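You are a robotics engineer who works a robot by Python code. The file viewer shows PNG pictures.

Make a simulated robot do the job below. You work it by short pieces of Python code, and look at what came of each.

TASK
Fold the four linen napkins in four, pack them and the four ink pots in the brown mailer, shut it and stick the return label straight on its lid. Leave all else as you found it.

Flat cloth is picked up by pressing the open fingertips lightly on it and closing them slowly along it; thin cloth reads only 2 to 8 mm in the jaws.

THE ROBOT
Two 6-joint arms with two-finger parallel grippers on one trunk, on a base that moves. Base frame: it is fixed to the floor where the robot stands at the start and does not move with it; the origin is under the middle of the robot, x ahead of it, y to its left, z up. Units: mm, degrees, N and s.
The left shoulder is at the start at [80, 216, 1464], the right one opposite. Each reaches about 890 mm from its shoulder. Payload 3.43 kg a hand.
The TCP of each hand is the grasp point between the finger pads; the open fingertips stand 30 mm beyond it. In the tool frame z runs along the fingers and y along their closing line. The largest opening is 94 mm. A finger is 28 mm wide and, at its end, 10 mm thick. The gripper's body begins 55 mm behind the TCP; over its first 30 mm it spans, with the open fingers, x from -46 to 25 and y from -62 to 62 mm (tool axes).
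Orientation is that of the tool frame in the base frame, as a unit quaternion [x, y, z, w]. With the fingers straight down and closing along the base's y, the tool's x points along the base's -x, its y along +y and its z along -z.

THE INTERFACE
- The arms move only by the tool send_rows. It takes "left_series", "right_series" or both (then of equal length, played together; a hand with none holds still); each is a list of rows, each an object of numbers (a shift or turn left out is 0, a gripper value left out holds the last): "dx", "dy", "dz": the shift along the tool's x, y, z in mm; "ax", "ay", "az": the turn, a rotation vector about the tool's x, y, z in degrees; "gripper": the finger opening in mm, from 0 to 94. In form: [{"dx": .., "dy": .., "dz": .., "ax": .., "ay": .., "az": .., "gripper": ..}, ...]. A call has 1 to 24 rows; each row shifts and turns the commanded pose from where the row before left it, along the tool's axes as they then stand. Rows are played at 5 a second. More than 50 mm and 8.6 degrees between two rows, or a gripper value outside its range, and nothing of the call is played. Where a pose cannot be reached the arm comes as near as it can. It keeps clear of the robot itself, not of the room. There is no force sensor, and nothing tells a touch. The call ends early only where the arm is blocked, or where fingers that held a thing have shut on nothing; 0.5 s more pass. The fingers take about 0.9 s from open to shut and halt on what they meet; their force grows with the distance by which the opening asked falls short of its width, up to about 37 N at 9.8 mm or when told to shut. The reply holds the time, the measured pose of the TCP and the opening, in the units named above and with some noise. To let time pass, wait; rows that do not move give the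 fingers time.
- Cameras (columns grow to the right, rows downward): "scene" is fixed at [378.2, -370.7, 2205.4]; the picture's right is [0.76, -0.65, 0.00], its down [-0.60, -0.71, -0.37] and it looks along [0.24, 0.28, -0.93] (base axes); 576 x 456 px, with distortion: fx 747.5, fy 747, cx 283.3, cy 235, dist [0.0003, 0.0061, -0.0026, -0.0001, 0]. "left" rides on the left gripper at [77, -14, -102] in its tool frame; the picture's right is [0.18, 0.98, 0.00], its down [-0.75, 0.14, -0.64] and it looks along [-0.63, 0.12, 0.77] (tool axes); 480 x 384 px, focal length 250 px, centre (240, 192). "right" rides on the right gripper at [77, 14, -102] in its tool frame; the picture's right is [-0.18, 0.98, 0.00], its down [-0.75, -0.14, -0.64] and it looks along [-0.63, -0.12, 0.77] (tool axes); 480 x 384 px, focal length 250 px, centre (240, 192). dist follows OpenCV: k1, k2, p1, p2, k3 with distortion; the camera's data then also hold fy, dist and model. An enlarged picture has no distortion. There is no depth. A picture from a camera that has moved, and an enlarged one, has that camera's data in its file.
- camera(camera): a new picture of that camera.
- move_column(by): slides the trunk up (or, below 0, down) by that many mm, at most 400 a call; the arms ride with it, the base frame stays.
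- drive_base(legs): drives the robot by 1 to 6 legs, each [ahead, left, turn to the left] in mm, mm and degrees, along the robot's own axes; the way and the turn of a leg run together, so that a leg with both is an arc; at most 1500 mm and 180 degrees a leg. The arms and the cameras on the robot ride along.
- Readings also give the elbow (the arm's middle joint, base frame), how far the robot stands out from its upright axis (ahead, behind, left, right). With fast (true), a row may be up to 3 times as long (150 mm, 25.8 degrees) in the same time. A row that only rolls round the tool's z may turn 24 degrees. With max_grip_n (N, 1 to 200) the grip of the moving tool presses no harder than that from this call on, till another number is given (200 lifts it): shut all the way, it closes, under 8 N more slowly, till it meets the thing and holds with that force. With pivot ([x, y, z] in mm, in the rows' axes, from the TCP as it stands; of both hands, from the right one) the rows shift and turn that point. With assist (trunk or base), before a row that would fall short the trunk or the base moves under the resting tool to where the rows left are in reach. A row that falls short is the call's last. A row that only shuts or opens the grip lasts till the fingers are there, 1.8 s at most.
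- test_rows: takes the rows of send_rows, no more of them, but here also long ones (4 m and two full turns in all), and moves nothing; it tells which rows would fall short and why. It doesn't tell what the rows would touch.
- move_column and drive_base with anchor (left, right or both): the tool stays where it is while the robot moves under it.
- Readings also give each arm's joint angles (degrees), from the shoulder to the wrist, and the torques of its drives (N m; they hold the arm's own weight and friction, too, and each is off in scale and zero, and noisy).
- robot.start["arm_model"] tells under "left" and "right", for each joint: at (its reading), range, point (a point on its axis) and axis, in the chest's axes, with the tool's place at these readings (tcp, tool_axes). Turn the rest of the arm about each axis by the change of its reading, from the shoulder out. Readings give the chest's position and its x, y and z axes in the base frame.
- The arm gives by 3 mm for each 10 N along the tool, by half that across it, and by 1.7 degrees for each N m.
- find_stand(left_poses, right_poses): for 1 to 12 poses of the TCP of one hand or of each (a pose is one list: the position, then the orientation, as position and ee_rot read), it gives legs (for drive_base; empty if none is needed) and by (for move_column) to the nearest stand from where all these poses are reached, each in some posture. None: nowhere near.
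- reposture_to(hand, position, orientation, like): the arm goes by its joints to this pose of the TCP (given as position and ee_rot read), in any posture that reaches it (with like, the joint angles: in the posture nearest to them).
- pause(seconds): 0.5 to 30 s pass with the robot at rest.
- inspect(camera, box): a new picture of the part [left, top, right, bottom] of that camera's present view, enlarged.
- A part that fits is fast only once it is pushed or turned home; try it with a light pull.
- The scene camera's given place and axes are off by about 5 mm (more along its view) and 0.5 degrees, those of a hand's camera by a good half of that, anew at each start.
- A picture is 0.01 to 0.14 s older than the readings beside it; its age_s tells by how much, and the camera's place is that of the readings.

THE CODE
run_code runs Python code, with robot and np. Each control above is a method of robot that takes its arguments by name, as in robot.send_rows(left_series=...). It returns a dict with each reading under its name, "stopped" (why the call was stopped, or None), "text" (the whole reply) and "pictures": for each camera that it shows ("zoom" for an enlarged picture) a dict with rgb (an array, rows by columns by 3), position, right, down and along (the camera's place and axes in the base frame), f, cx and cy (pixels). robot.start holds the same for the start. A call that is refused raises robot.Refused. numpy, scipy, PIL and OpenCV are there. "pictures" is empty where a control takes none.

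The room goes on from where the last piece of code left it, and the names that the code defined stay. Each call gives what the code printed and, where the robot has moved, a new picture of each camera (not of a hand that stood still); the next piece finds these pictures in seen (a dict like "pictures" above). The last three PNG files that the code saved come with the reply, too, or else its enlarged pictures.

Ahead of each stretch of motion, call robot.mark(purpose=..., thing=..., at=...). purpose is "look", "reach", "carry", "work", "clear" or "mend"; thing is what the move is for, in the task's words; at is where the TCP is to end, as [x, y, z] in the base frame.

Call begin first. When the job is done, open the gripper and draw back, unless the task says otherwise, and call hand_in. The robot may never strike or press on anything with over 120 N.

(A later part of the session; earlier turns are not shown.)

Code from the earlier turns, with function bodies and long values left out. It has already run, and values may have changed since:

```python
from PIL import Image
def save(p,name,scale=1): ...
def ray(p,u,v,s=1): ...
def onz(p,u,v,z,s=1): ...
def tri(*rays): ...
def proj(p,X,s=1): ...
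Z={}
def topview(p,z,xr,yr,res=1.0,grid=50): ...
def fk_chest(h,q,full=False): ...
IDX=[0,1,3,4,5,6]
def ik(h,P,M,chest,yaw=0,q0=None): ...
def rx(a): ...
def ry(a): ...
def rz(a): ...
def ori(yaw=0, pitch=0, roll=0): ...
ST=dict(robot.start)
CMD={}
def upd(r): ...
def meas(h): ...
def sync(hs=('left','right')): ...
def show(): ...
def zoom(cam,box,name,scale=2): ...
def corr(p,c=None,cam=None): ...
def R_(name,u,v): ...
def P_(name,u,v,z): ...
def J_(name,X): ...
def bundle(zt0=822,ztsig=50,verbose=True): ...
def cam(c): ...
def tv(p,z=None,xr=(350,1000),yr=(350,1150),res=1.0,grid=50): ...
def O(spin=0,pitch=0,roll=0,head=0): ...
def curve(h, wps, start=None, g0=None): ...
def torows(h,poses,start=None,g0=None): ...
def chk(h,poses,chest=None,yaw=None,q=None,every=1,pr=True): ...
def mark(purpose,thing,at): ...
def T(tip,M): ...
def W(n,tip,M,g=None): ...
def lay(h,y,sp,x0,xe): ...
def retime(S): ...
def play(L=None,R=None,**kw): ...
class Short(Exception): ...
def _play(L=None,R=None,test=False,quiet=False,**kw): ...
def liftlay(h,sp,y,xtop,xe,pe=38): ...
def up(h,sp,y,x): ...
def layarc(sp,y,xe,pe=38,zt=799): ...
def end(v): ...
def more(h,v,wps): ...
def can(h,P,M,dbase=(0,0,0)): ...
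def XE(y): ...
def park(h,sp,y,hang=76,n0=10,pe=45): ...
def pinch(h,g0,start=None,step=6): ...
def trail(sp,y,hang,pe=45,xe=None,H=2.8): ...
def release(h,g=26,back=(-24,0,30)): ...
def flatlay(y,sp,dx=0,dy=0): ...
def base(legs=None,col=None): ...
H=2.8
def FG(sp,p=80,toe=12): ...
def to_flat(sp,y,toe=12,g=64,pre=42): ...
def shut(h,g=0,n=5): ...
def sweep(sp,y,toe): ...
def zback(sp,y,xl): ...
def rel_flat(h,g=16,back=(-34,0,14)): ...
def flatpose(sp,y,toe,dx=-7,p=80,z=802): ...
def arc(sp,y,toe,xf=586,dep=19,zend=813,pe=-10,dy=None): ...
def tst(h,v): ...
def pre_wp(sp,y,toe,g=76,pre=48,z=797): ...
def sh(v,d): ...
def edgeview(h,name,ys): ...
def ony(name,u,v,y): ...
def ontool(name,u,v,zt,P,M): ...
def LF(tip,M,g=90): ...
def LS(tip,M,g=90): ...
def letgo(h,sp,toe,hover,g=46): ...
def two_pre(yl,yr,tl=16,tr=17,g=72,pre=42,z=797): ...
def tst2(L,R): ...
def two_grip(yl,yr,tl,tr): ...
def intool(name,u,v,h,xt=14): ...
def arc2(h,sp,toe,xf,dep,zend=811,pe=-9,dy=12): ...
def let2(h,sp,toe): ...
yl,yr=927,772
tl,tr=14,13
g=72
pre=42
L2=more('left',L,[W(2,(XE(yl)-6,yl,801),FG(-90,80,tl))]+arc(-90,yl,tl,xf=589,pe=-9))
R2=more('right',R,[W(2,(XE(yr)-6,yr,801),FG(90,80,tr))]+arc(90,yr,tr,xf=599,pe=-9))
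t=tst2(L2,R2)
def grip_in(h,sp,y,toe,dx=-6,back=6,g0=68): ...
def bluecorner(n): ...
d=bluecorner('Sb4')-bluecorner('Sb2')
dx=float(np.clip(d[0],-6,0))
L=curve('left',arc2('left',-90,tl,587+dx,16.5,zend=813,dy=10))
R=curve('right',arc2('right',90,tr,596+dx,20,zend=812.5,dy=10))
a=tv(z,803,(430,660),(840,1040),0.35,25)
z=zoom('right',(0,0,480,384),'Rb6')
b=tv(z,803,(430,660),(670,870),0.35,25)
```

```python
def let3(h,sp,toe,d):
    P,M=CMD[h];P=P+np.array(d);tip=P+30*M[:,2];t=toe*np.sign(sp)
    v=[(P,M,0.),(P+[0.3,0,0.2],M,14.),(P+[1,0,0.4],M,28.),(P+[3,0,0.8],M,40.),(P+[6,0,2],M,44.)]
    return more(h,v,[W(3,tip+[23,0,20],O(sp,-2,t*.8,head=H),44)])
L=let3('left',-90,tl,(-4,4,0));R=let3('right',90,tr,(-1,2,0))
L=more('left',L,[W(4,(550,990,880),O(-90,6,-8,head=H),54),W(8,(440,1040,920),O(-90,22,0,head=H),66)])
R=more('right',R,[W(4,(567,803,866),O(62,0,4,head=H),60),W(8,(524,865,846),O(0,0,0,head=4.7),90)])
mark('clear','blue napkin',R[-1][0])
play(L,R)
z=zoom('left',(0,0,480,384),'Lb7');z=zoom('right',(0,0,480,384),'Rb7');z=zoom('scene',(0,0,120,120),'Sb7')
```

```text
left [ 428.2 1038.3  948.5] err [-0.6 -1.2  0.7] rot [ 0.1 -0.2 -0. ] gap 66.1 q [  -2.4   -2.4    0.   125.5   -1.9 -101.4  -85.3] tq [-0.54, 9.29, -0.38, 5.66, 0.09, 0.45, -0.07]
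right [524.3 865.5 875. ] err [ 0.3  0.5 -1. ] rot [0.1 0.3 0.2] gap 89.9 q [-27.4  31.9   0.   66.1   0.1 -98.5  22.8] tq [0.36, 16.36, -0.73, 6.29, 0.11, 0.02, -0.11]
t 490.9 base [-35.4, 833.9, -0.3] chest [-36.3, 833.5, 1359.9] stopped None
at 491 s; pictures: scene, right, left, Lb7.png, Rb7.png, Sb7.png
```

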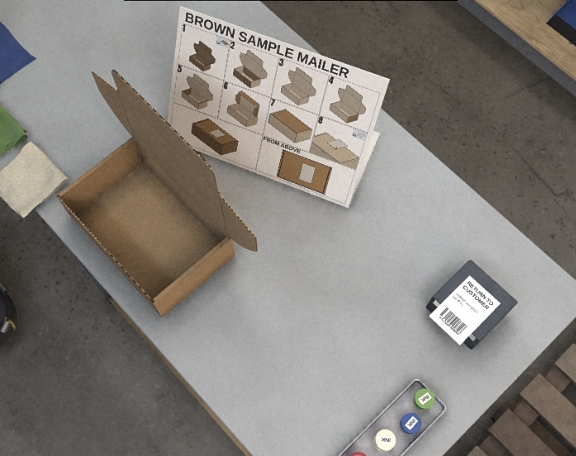

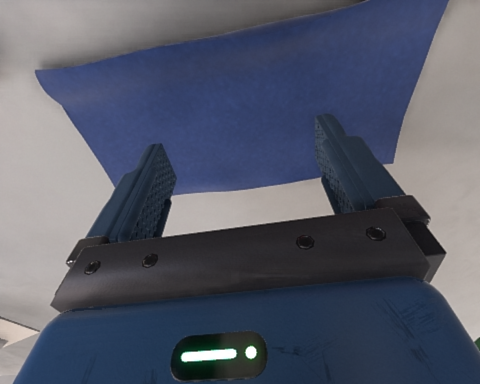

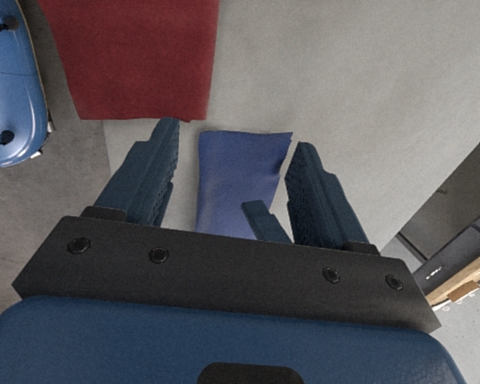

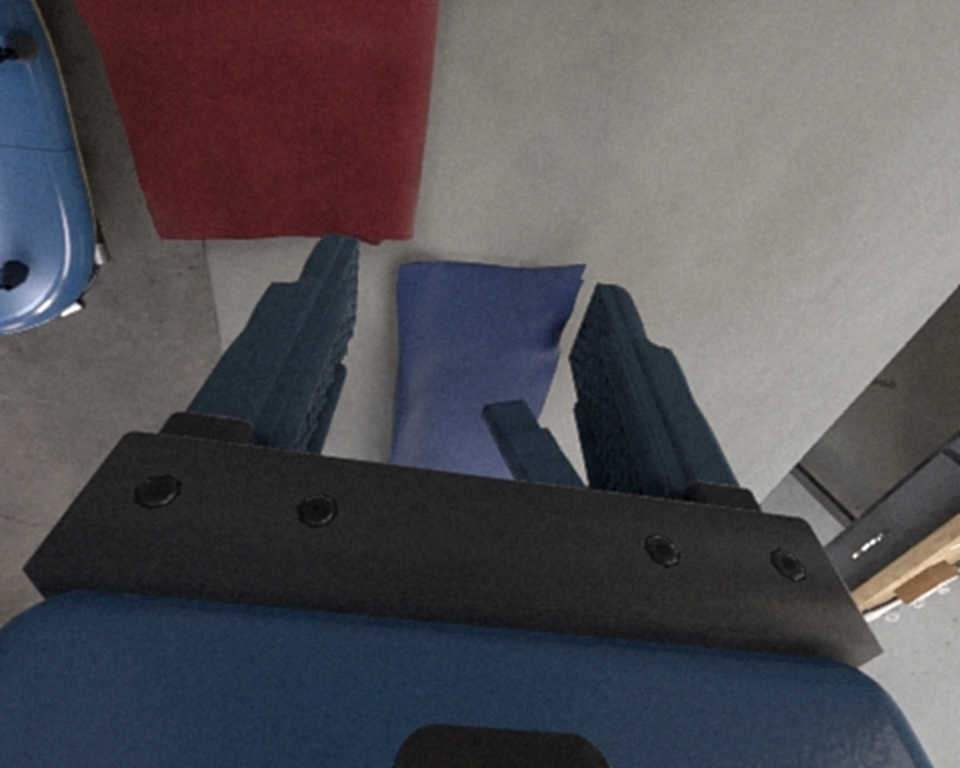

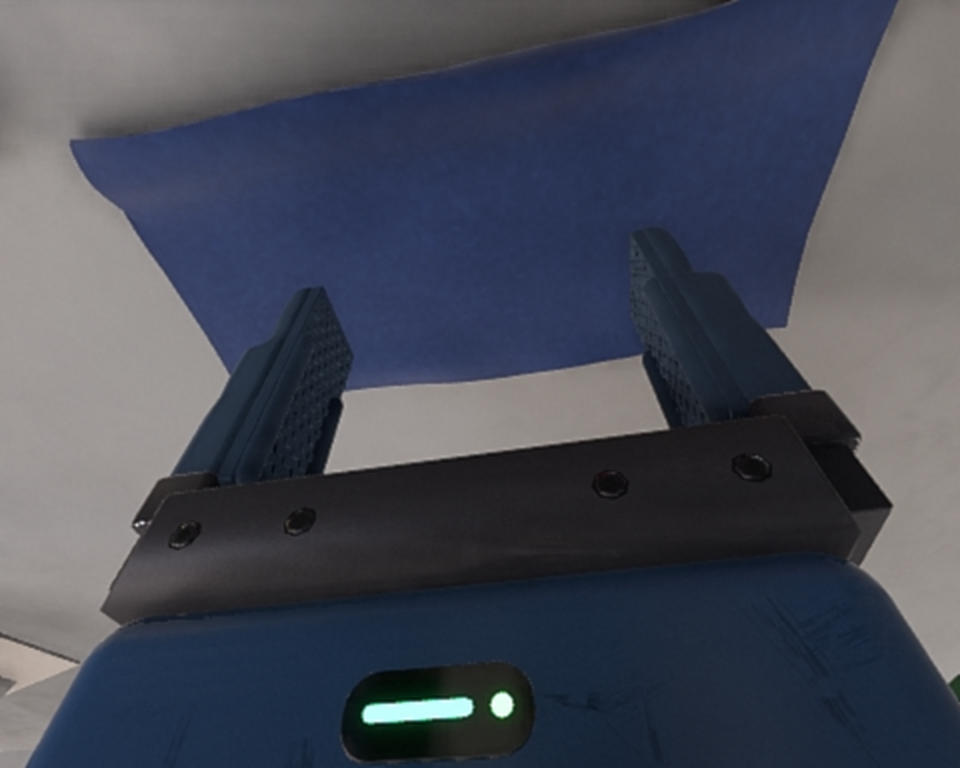

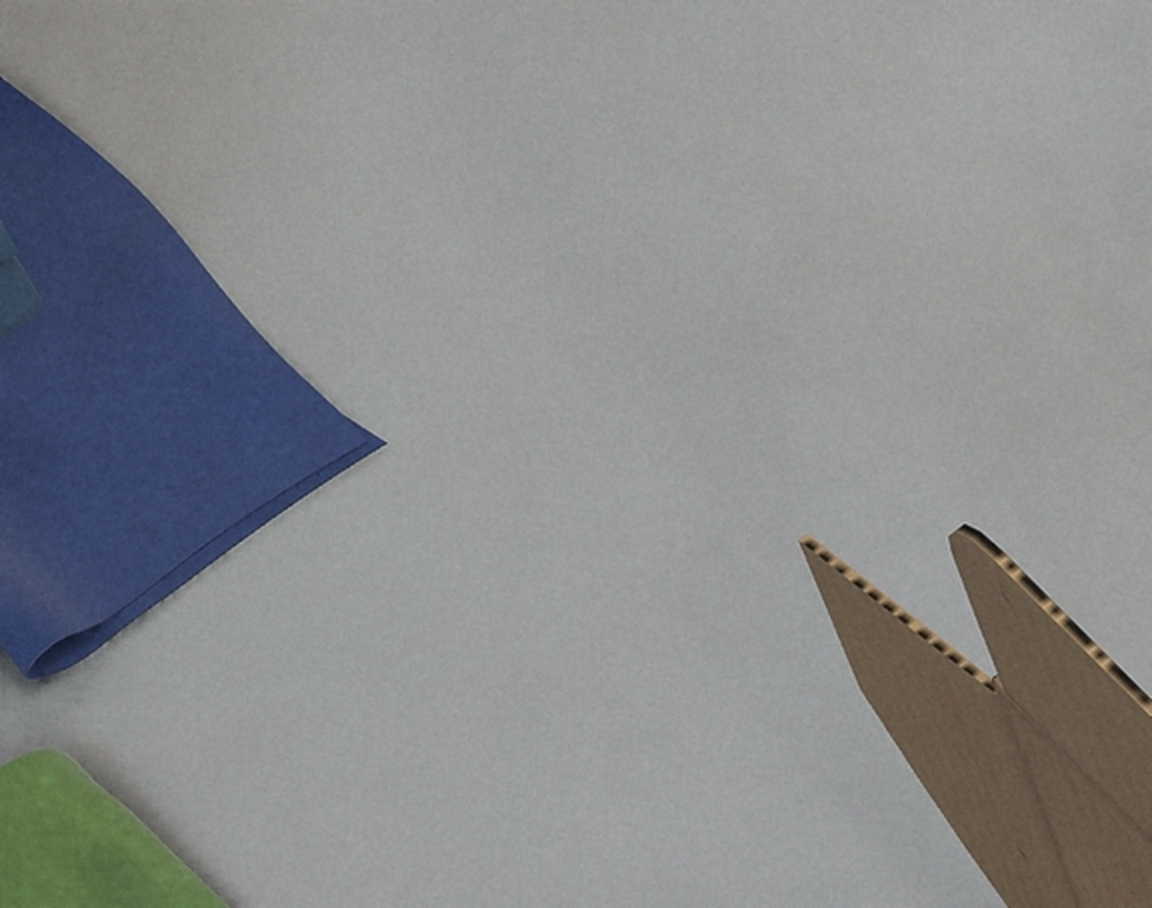

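```python
a,b=P_('Lb7',400,265,805),P_('Lb7',585,265,801);print(a,b,P_('Sb7',386,443,801),P_('Sb7',30,678,804))
dl=np.hypot(*((a+b)[:2]/2-[524,865]));xe_=XE(785)-25+dl;print(dl,xe_)
z0=828.7
R=curve('right',[(3,(524,865,837),None,90),(2,(524,865,z0),None,90),(1,(524,865,z0-0.1),None,90)])
R2=more('right',R,[(4,(526,850,z0),O(22),None),(5,(518,822,z0),O(56),None),(5,(498,798,z0),O(85),None),(4,(xe_,791,z0),O(93.4),None)])
R3=more('right',R2,[(1,(xe_,791,830),None,None),W(2,(xe_-8,791,826),O(90,3,head=H),82)]+pre_wp(90,787,16,g=72,pre=42,z=799))
chk('right',R3);t=tst('right',R3);print(t)
if 'every row' in t and 118<dl<130:
    mark('reach','blue napkin',R[-1][0]);play(None,R,quiet=True);print(ST['right_position'])
    mark('work','blue napkin',R2[-1][0]);play(None,R3[len(R):])
    edgeview('right','Rb8',(725,755,787,820,850))
    z=zoom('scene',(0,0,120,120),'Sb8')
```

```text
[454.1 989.7 805. ] [573.7 992.6 801. ] [598.1 740.4 801. ] [474.1 735.7 804. ]
126.53504573706988 475.8700457370699
right ik err max 0.0 at 11 min [ -52.4  -32.9   57.4 -108.6 -101.1  -71.6] max [-21.9  32.2 124.3   0.  -30.2  33.7] end [ -52.4  -29.7   92.7 -108.6  -34.    33.7]
every row is in reach
[525.3, 865.1, 831.6]
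left [ 429.3 1038.2  948.8] err [ 0.5 -1.3  1. ] rot [ 0.5 -0.2 -0.1] gap 66.1 q [  -2.4   -2.2    0.   125.4   -1.8 -101.6  -85.3] tq [-0.59, 8.7, -0.37, 5.51, 0.1, 0.44, -0.05]
right [305.  777.6 805.2] err [ 0.4  0.2 -0.3] rot [-0.2 -0.3 -0.1] gap 70.2 q [ -52.2  -29.8    0.    92.9 -108.5  -33.6   33.5] tq [0.0, -1.12, -0.74, 5.85, -0.61, -0.42, -0.11]
t 499.8 base [-35.3, 833.9, -0.3] chest [-35.7, 833.4, 1360.0] stopped None
at 500 s; pictures: scene, right, Rb8.png, Sb8.png
```

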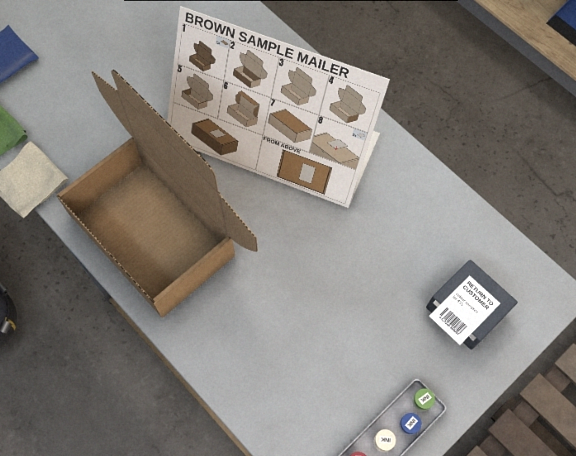

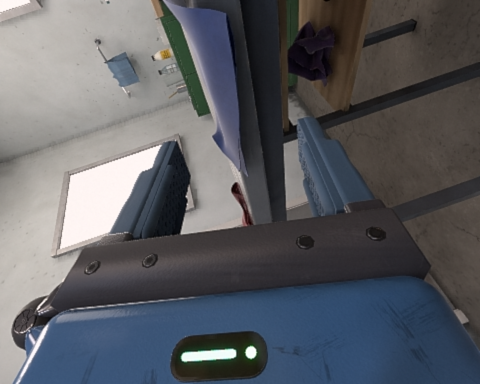

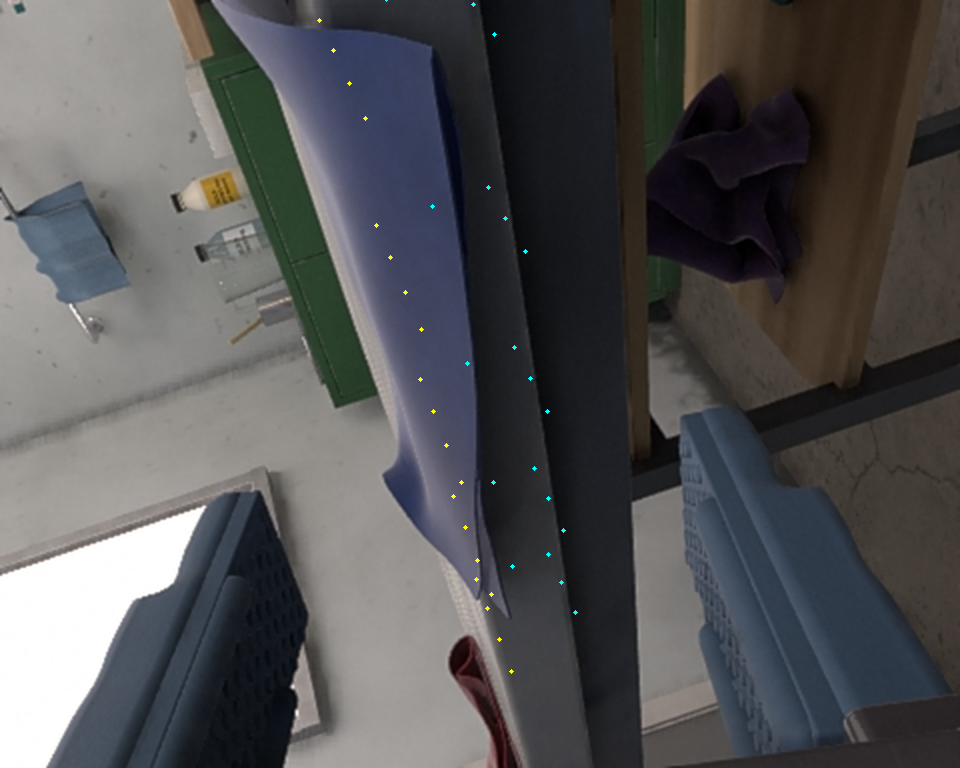

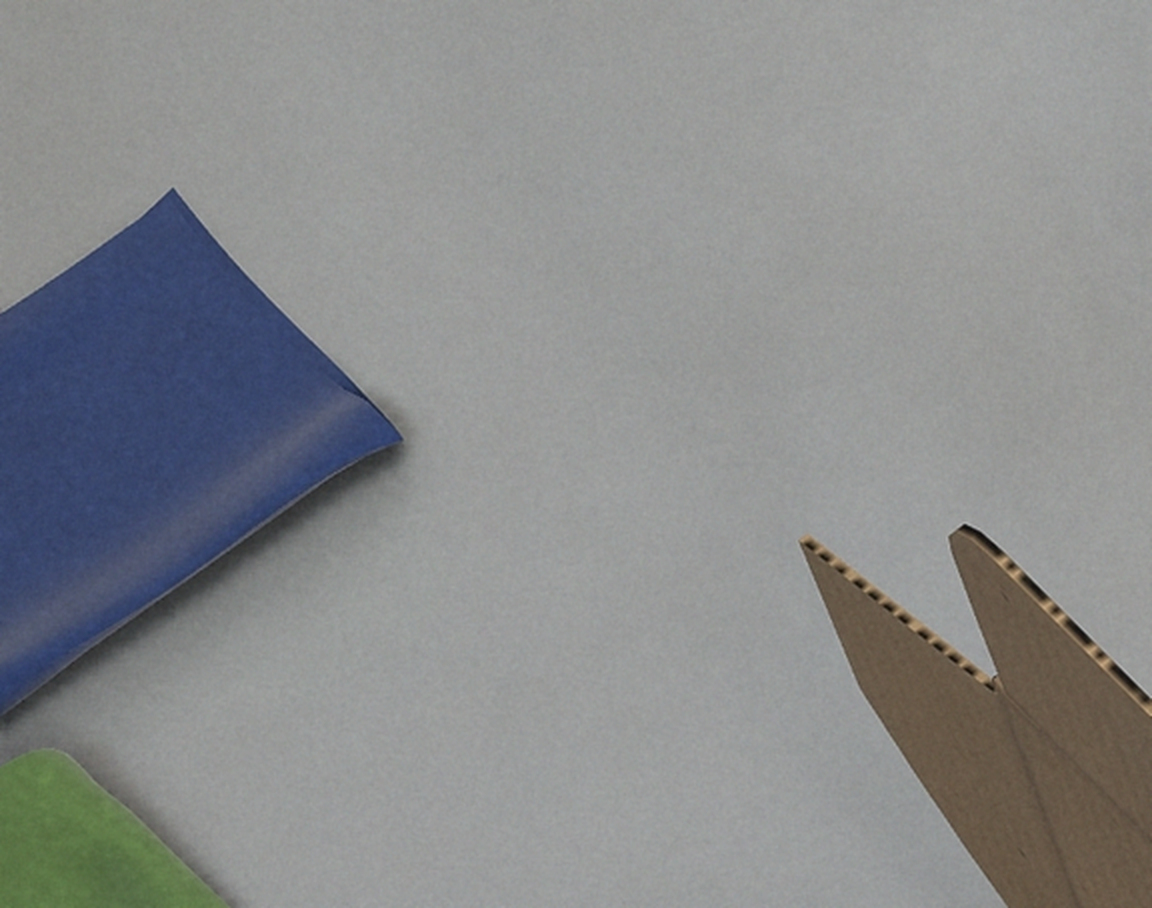

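```python
f=[P_('Sb8',403,439,805),P_('Sb8',173,189,801)];print(f)
R=grip_in('right',90,785,16,-6.5,0,66)
mark('reach','blue napkin',R[-1][0])
play(None,R)
z=zoom('right',(160,40,320,168),'Rb9');z=zoom('scene',(0,0,120,120),'Sb9')
```

```text
[array([602.1, 735.2, 805. ]), array([599. , 858.6, 801. ])]
left [ 428.9 1038.1  948.8] err [ 0.1 -1.4  1. ] rot [ 0.5 -0.2 -0.1] gap 66.1 q [  -2.4   -2.2    0.   125.4   -1.8 -101.6  -85.3] tq [-0.83, 8.42, -0.43, 5.55, -0.02, 0.41, 0.01]
right [340.2 775.4 806.7] err [0.3 0.  0.7] rot [0.  0.  0.2] gap 2.2 q [ -41.3  -26.     0.    89.  -125.7  -27.2   45.7] tq [-0.36, -1.14, -0.66, 4.61, -0.2, -0.21, -0.07]
t 503.7 base [-35.3, 833.8, -0.3] chest [-36.1, 833.2, 1359.9] stopped None
at 504 s; pictures: scene, right, Rb9.png, Sb9.png
```

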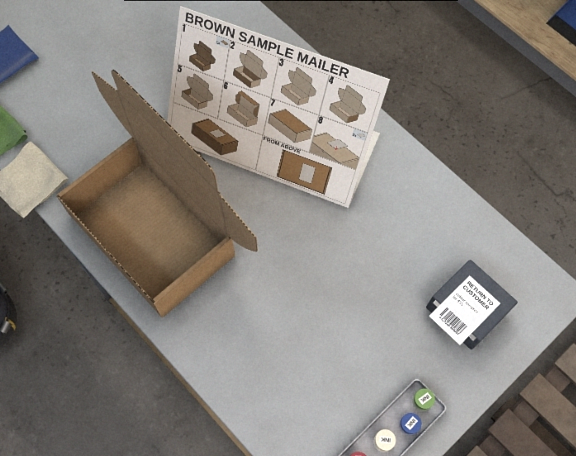

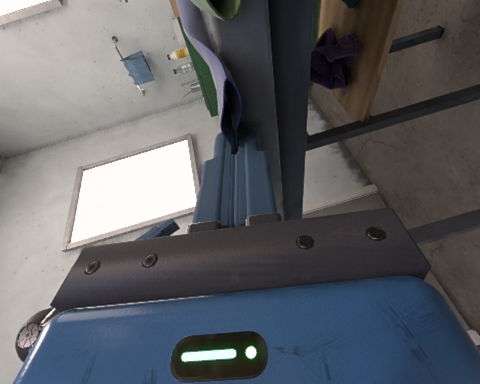

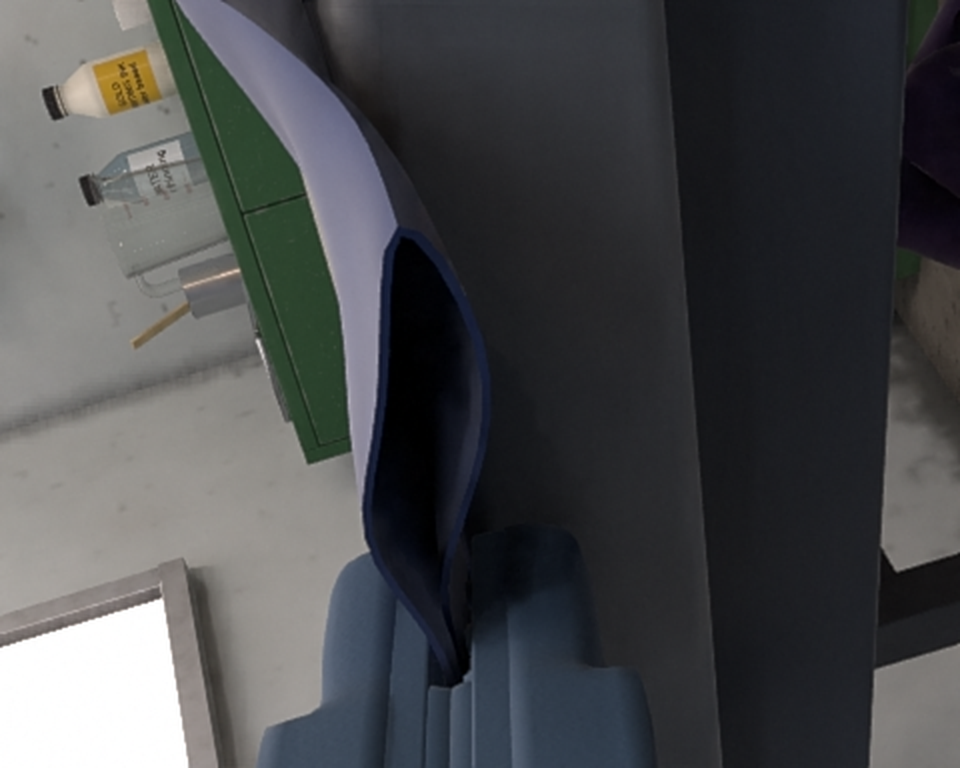

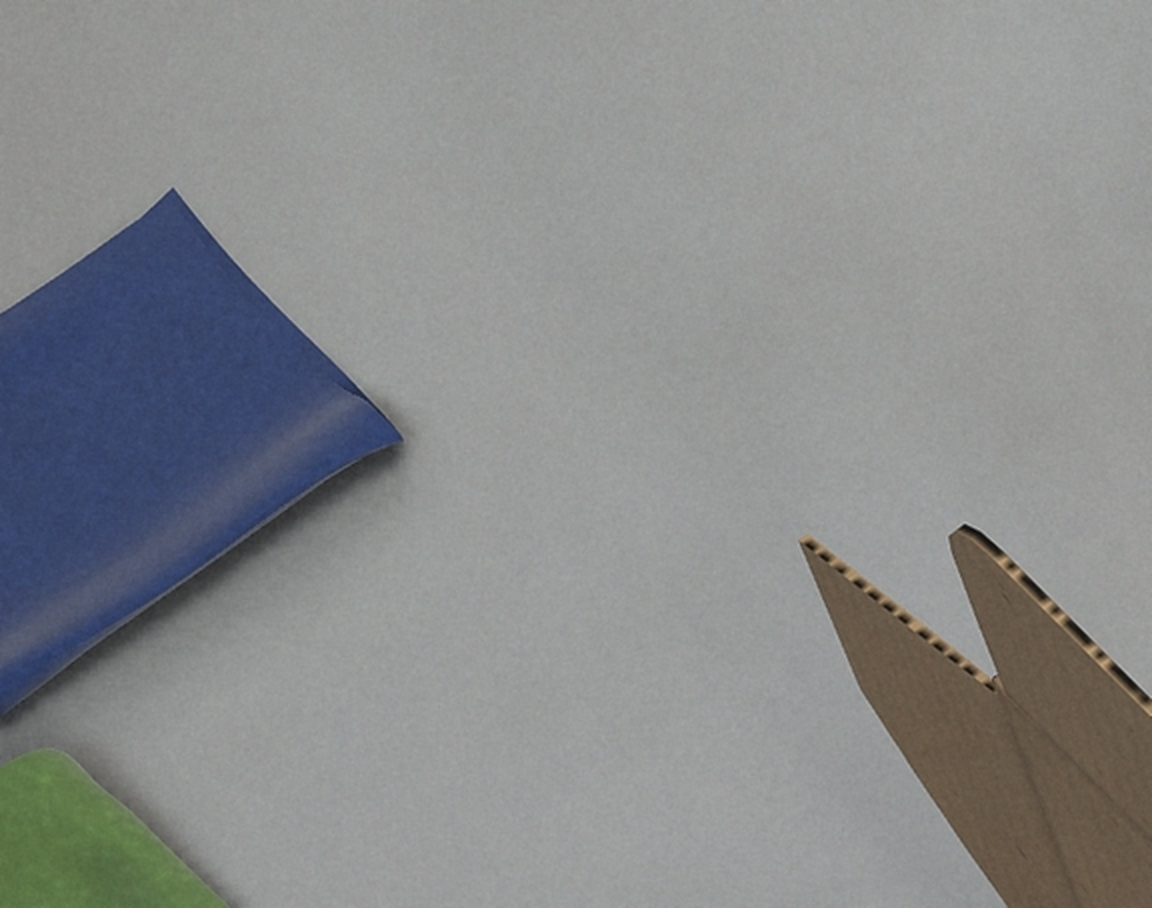

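```python
R=curve('right',arc2('right',90,16,597,20.5,zend=817,pe=-8,dy=13))
mark('work','blue napkin',R[-1][0])
play(None,R)
z=zoom('right',(0,0,480,384),'Rb10')
im=tv(z,806,(420,670),(680,920),0.35,25);Image.fromarray(im).save('t.png')
z=zoom('left',(120,60,400,284),'Lb10')
```

```text
left [ 429.2 1038.3  948.6] err [ 0.4 -1.2  0.8] rot [ 0.5 -0.2 -0.1] gap 66.1 q [  -2.4   -2.2    0.   125.4   -1.8 -101.6  -85.3] tq [-0.63, 9.19, -0.48, 5.13, 0.07, 0.37, -0.07]
right [577.8 790.1 844.5] err [ 0.9  0.2 -1.1] rot [-0.2 -0.1  0.1] gap 2.2 q [-11.9  40.8   0.   43.1  17.2 -89.5 -80.9] tq [-0.35, 17.28, -0.63, 5.5, 0.18, -0.13, -0.02]
t 508.0 base [-35.3, 833.9, -0.3] chest [-35.7, 833.4, 1359.9] stopped None
at 508 s; pictures: scene, right, Rb10.png, t.png, Lb10.png
```

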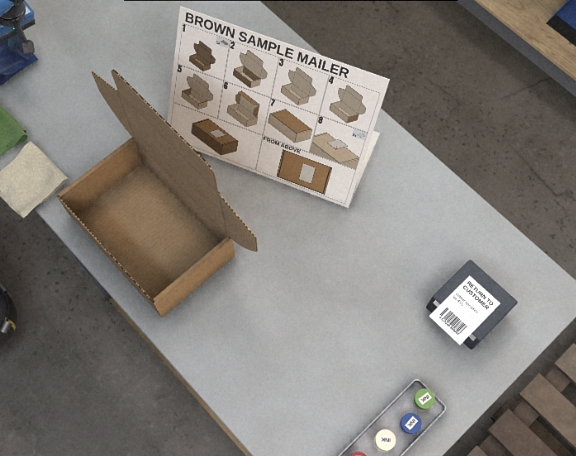

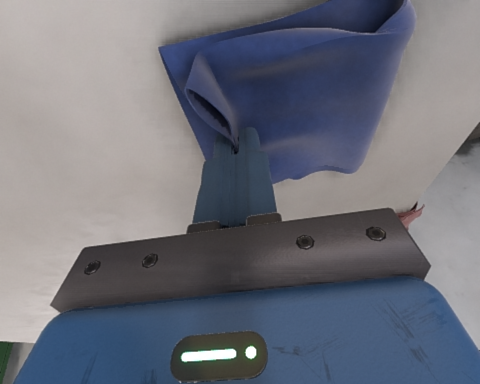

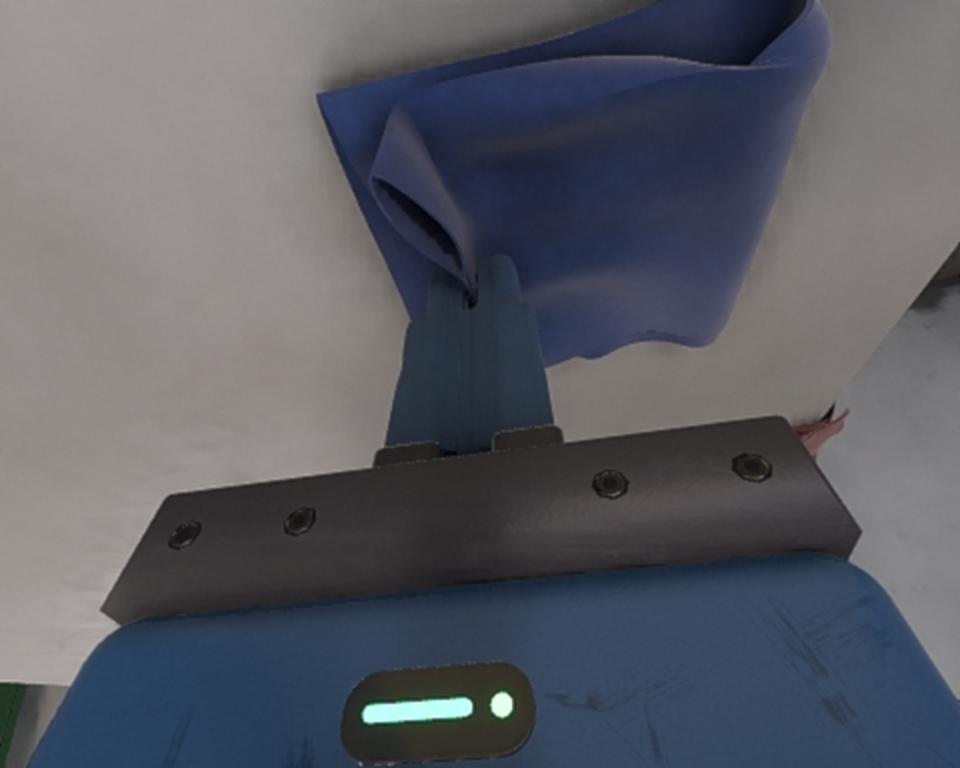

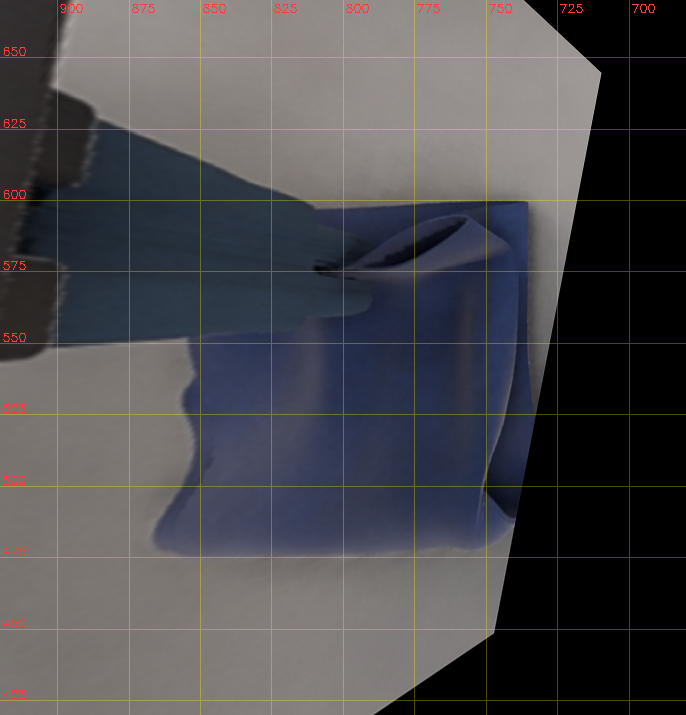

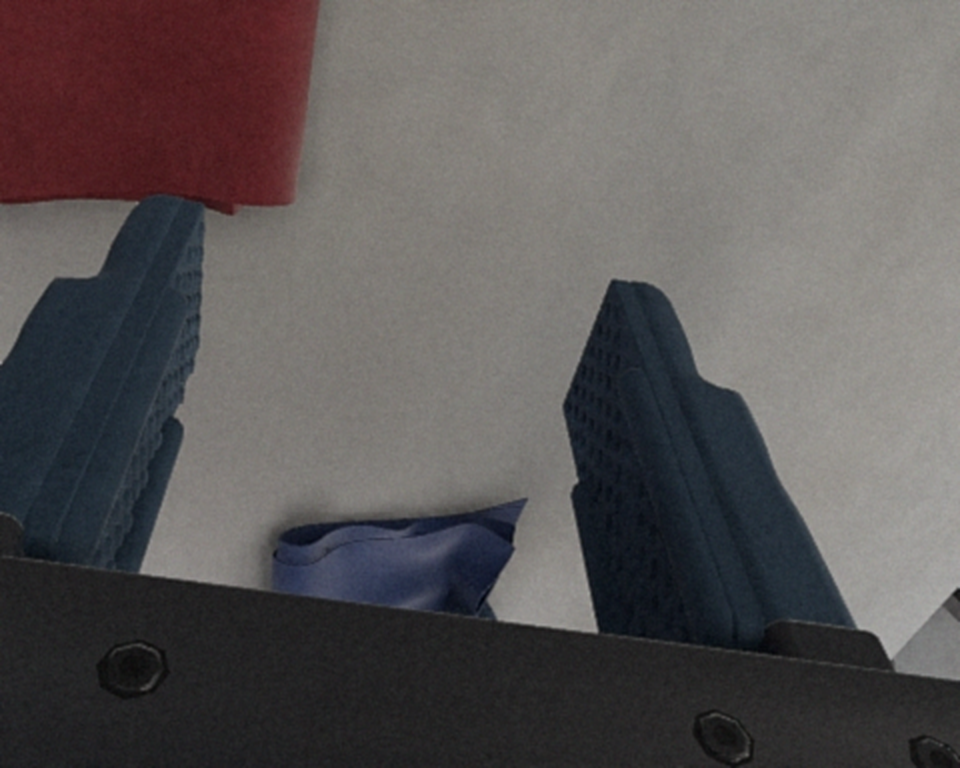

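```python
R=letgo('right',90,16,(527,796,848))
mark('clear','blue napkin',R[-1][0])
play(None,R)
z=zoom('right',(0,0,480,384),'Rb11')
im=tv(z,806,(420,670),(680,920),0.35,25);Image.fromarray(im).save('t.png')
z=zoom('scene',(0,0,120,120),'Sb11')
```

```text
left [ 428.8 1038.1  949. ] err [ 0.  -1.4  1.2] rot [ 0.3 -0.2 -0. ] gap 66.1 q [  -2.4   -2.2    0.   125.4   -1.8 -101.6  -85.3] tq [-0.97, 8.3, -0.14, 5.37, -0.03, 0.47, 0.03]
right [527.  796.4 877. ] err [ 0.   0.4 -1. ] rot [-0.2  0.1  0. ] gap 44.5 q [ -20.5   27.1    0.    74.5    0.  -101.8  -72.4] tq [-0.35, 15.69, -0.67, 6.03, -0.07, 0.0, -0.03]
t 512.2 base [-35.4, 833.8, -0.3] chest [-36.2, 833.2, 1360.0] stopped None
at 512 s; pictures: scene, right, Rb11.png, t.png, Sb11.png
```

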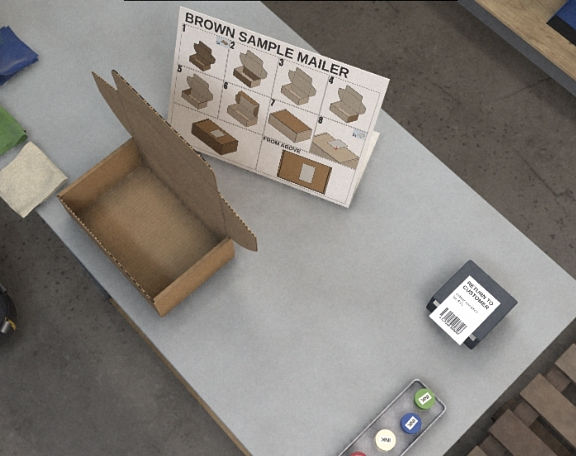

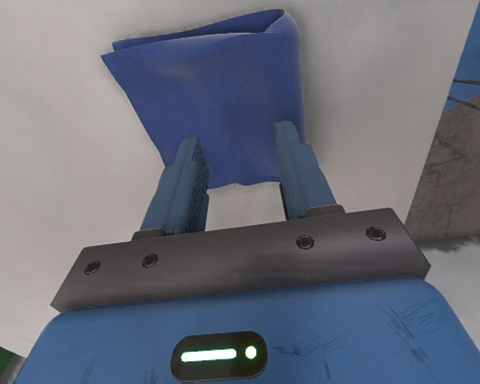

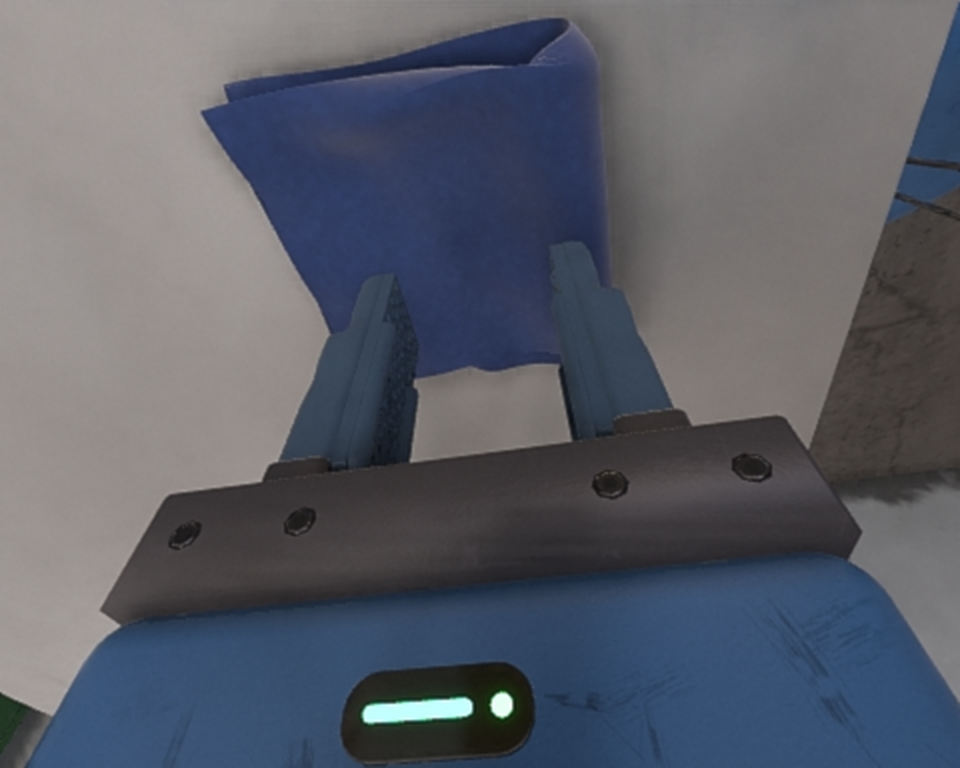

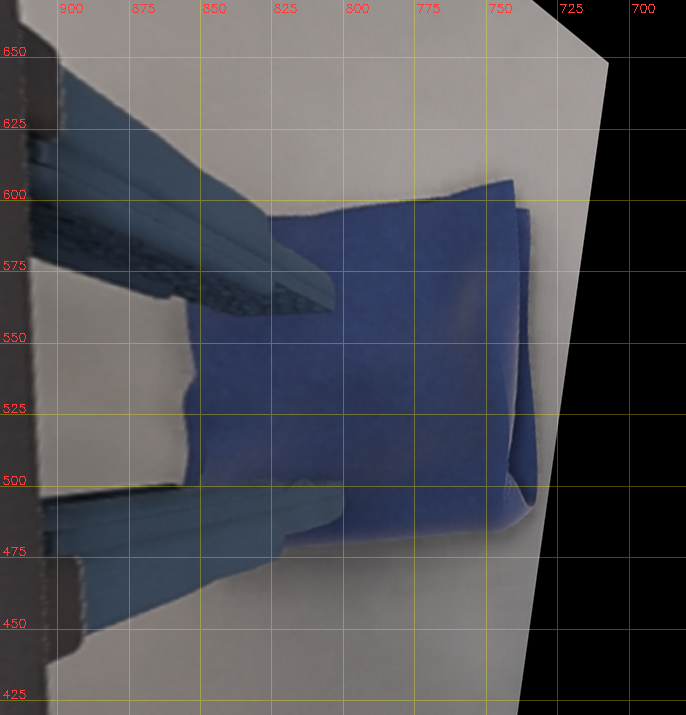

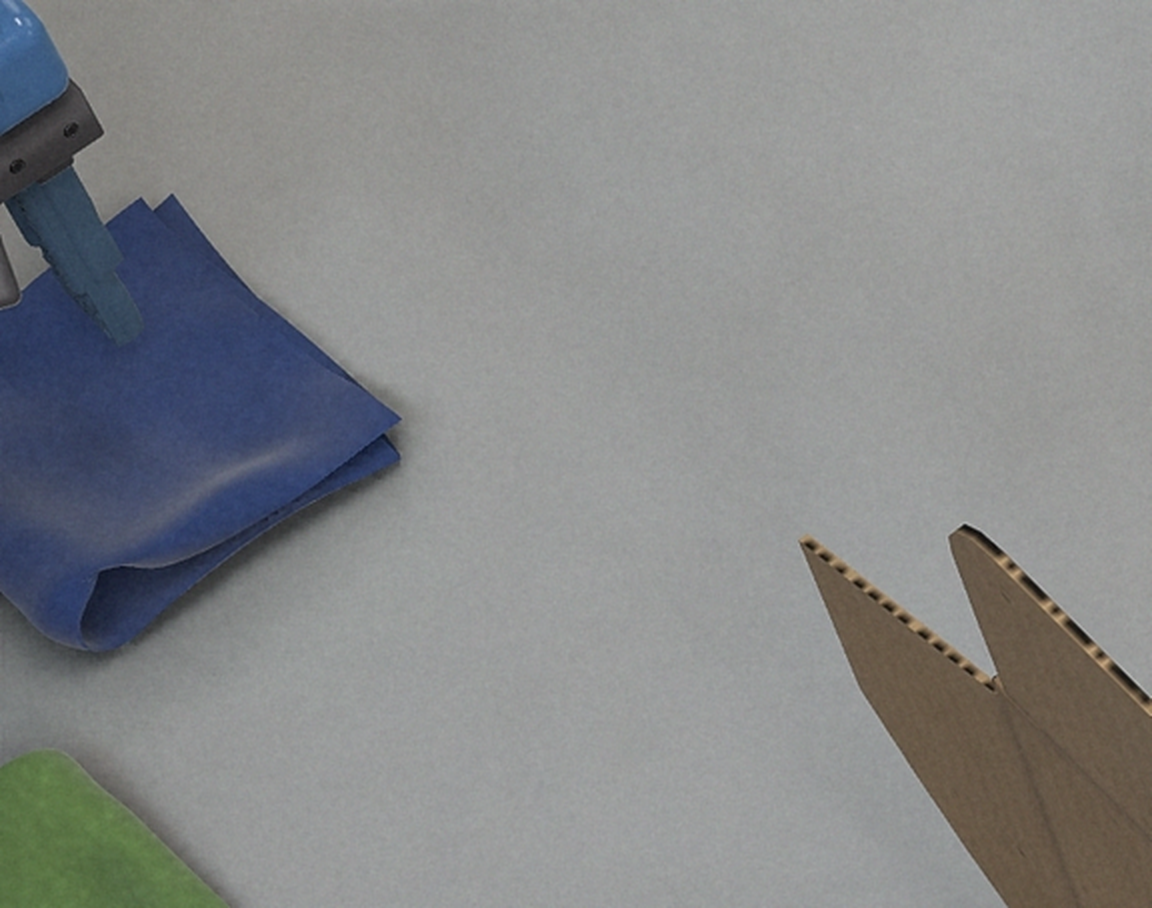

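```python
z0=829.5
R=curve('right',[(3,(527,796,838),O(90,head=H),48),(2,(527,796,z0),None,48),(1,(527,796,z0-0.1),None,48)])
mark('reach','blue napkin',R[-1][0])
play(None,R,quiet=True);print(ST['right_position'])
R=curve('right',[(5,(520,803,z0),O(45,head=H),None),(5,(504,808,z0),O(-10,head=H),None),(5,(480,808,z0),O(-66,head=H),None),(4,(446,797,z0),O(-89,head=H),None),(3,(416,791,z0),O(-90,head=H),None)])
mark('carry','blue napkin',R[-1][0])
play(None,R)
z=zoom('right',(0,0,480,384),'Rb12')
for toe in (-8,-14,-20):
    L=curve('left',pre_wp(-90,1061,toe,g=72,pre=42,z=799)+[W(3,(XE(1061)-6,1061,801),FG(-90,80,toe)),W(4,(XE(1061)+10,1061,870),O(-90,60,-toe,head=H)),W(5,(430,1040,1020),O(-90,38,-toe,head=H))])
    Q,E=chk('left',L);print(toe,tst('left',L),np.abs(np.diff(Q,axis=0)).max(0)[IDX])
```

```text
[527.5, 796.1, 832.4]
left [ 428.5 1038.2  949.1] err [-0.3 -1.3  1.3] rot [ 0.3 -0.2 -0. ] gap 66.1 q [  -2.4   -2.2    0.   125.4   -1.8 -101.7  -85.3] tq [-1.18, 8.83, -0.1, 5.88, -0.05, 0.39, -0.01]
right [417.3 790.7 832.4] err [ 1.3 -0.3  2.9] rot [-0.3  0.2 -0.1] gap 47.3 q [ -24.9    9.     0.    93.     0.1 -101.6  111.9] tq [0.1, 7.55, -0.77, 3.26, 0.12, -0.28, -0.1]
t 519.9 base [-35.4, 833.8, -0.3] chest [-36.7, 833.3, 1359.9] stopped None
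left ik err max 0.0 at 11 min [ -31.9  -42.3   92.1 -118.5 -101.1  -86.1] max [ -1.   -4.9 142.   -2.7 -26.5  38.5] end [ -10.9   -4.9  142.   -16.7 -101.1  -81.8]
-8 every row is in reach [ 5.3 10.4  8.5 25.  15.2 26.8]
left ik err max 0.0 at 5 min [ -44.6  -40.4   91.1 -103.2 -102.5  -85.5] max [ -2.2  -3.9 140.1  -3.6 -42.1  28.3] end [ -15.9   -3.9  140.1  -25.7 -102.5  -79.4]
-14 every row is in reach [ 6.4 10.   8.4 15.1 13.8 18.6]
left ik err max 0.0 at 12 min [ -50.6  -37.9   89.6  -95.  -104.   -85. ] max [ -2.7  -2.7 137.5  -4.5 -54.9  23.8] end [ -20.3   -2.7  137.5  -34.1 -104.   -77.4]
-20 every row is in reach [ 7.3  9.5  8.3 12.8 12.  16.2]
at 520 s; pictures: scene, right, Rb12.png
```

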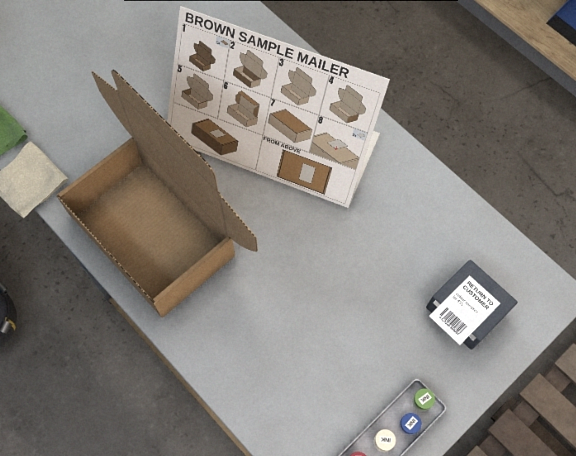

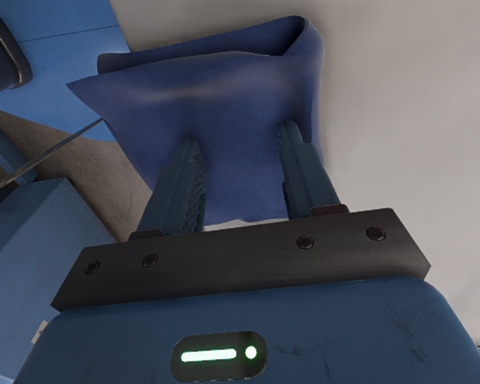

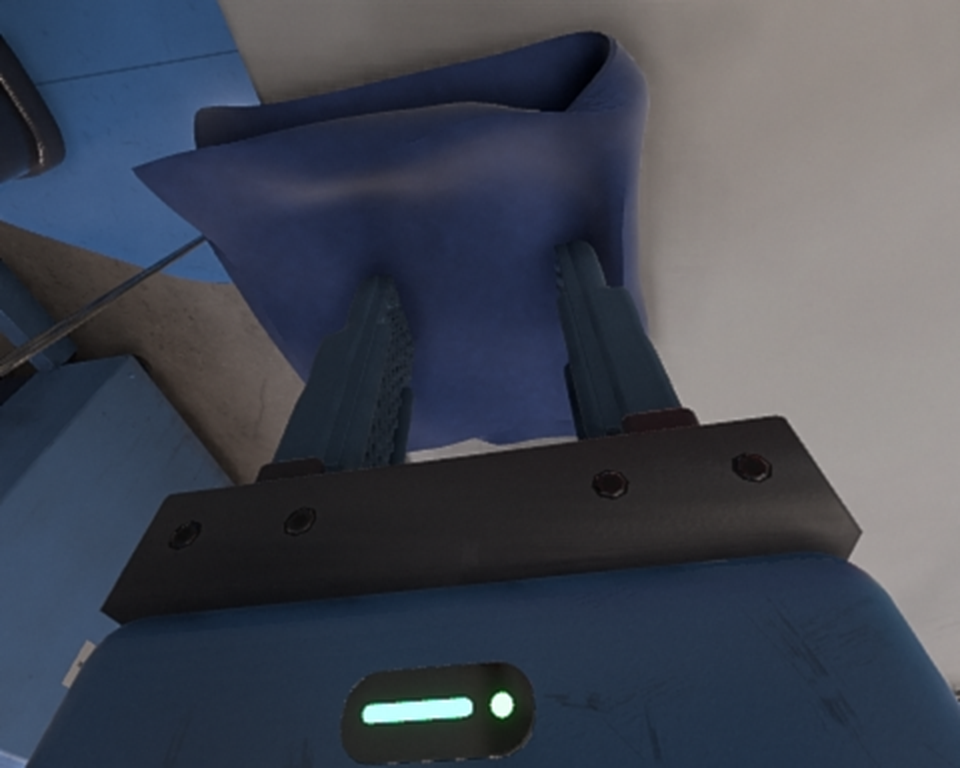

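```python
yr,yl=791,1061;tr,tl=17,-11
R=curve('right',[(2,(416,791,854),None,None),W(8,(402,788,862),O(-30,8,2,head=H),58),W(8,(378,786,872),O(32,20,6,head=H),66),W(7,(XE(yr)-38,yr,852),O(84,48,tr*.75,head=H),72),W(5,(XE(yr)-42,yr,799),FG(90,77,tr),72)])
L=curve('left',[(16,None,None,None),W(5,(XE(yl)-4,yl-6,872),O(-90,34,5,head=H),70),W(5,(XE(yl)-40,yl,842),O(-90,55,9,head=H),72),W(4,(XE(yl)-42,yl,799),FG(-90,77,tl),72)])
chk('left',L);chk('right',R)
mark('reach','blue and red napkins',R[-1][0])
play(L,R)
edgeview('right','Rp1',(730,760,791,820,852))
edgeview('left','Lp1',(1122,1090,1061,1030,1000))
```

```text
left ik err max 0.0 at 24 min [ -39.4  -41.7   95.3  -97.8 -101.   -85.5] max [ -2.1  -2.5 131.9  -2.  -38.6  27. ] end [-39.4 -36.4  95.3 -97.8 -52.5  27. ]
right ik err max 0.0 at 9 min [ -51.9  -32.5   92.6 -110.  -106.8  -42.2] max [-25.2   9.5 125.7   0.  -29.9 112.1] end [ -51.9  -29.5   92.6 -110.   -32.8   34.8]
left [ 290.7 1051.4  806.2] err [ 0.3 -2.5  0.6] rot [ 0.   0.2 -0. ] gap 72.1 q [-41.7 -36.2   0.   95.5 -96.3 -54.5  26.2] tq [-0.47, -3.21, -0.35, 5.29, -0.9, -0.62, -0.03]
right [303.9 780.3 805.2] err [-0.6 -0.6 -0.3] rot [-0.3 -0.2 -0.3] gap 70.6 q [ -52.2  -29.8    0.    92.9 -109.5  -32.9   34.2] tq [0.35, -1.92, -0.72, 5.98, -0.5, -0.39, -0.15]
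t 527.4 base [-35.3, 833.8, -0.3] chest [-35.5, 833.4, 1360.0] stopped None
at 527 s; pictures: scene, right, left, Rp1.png, Lp1.png
```

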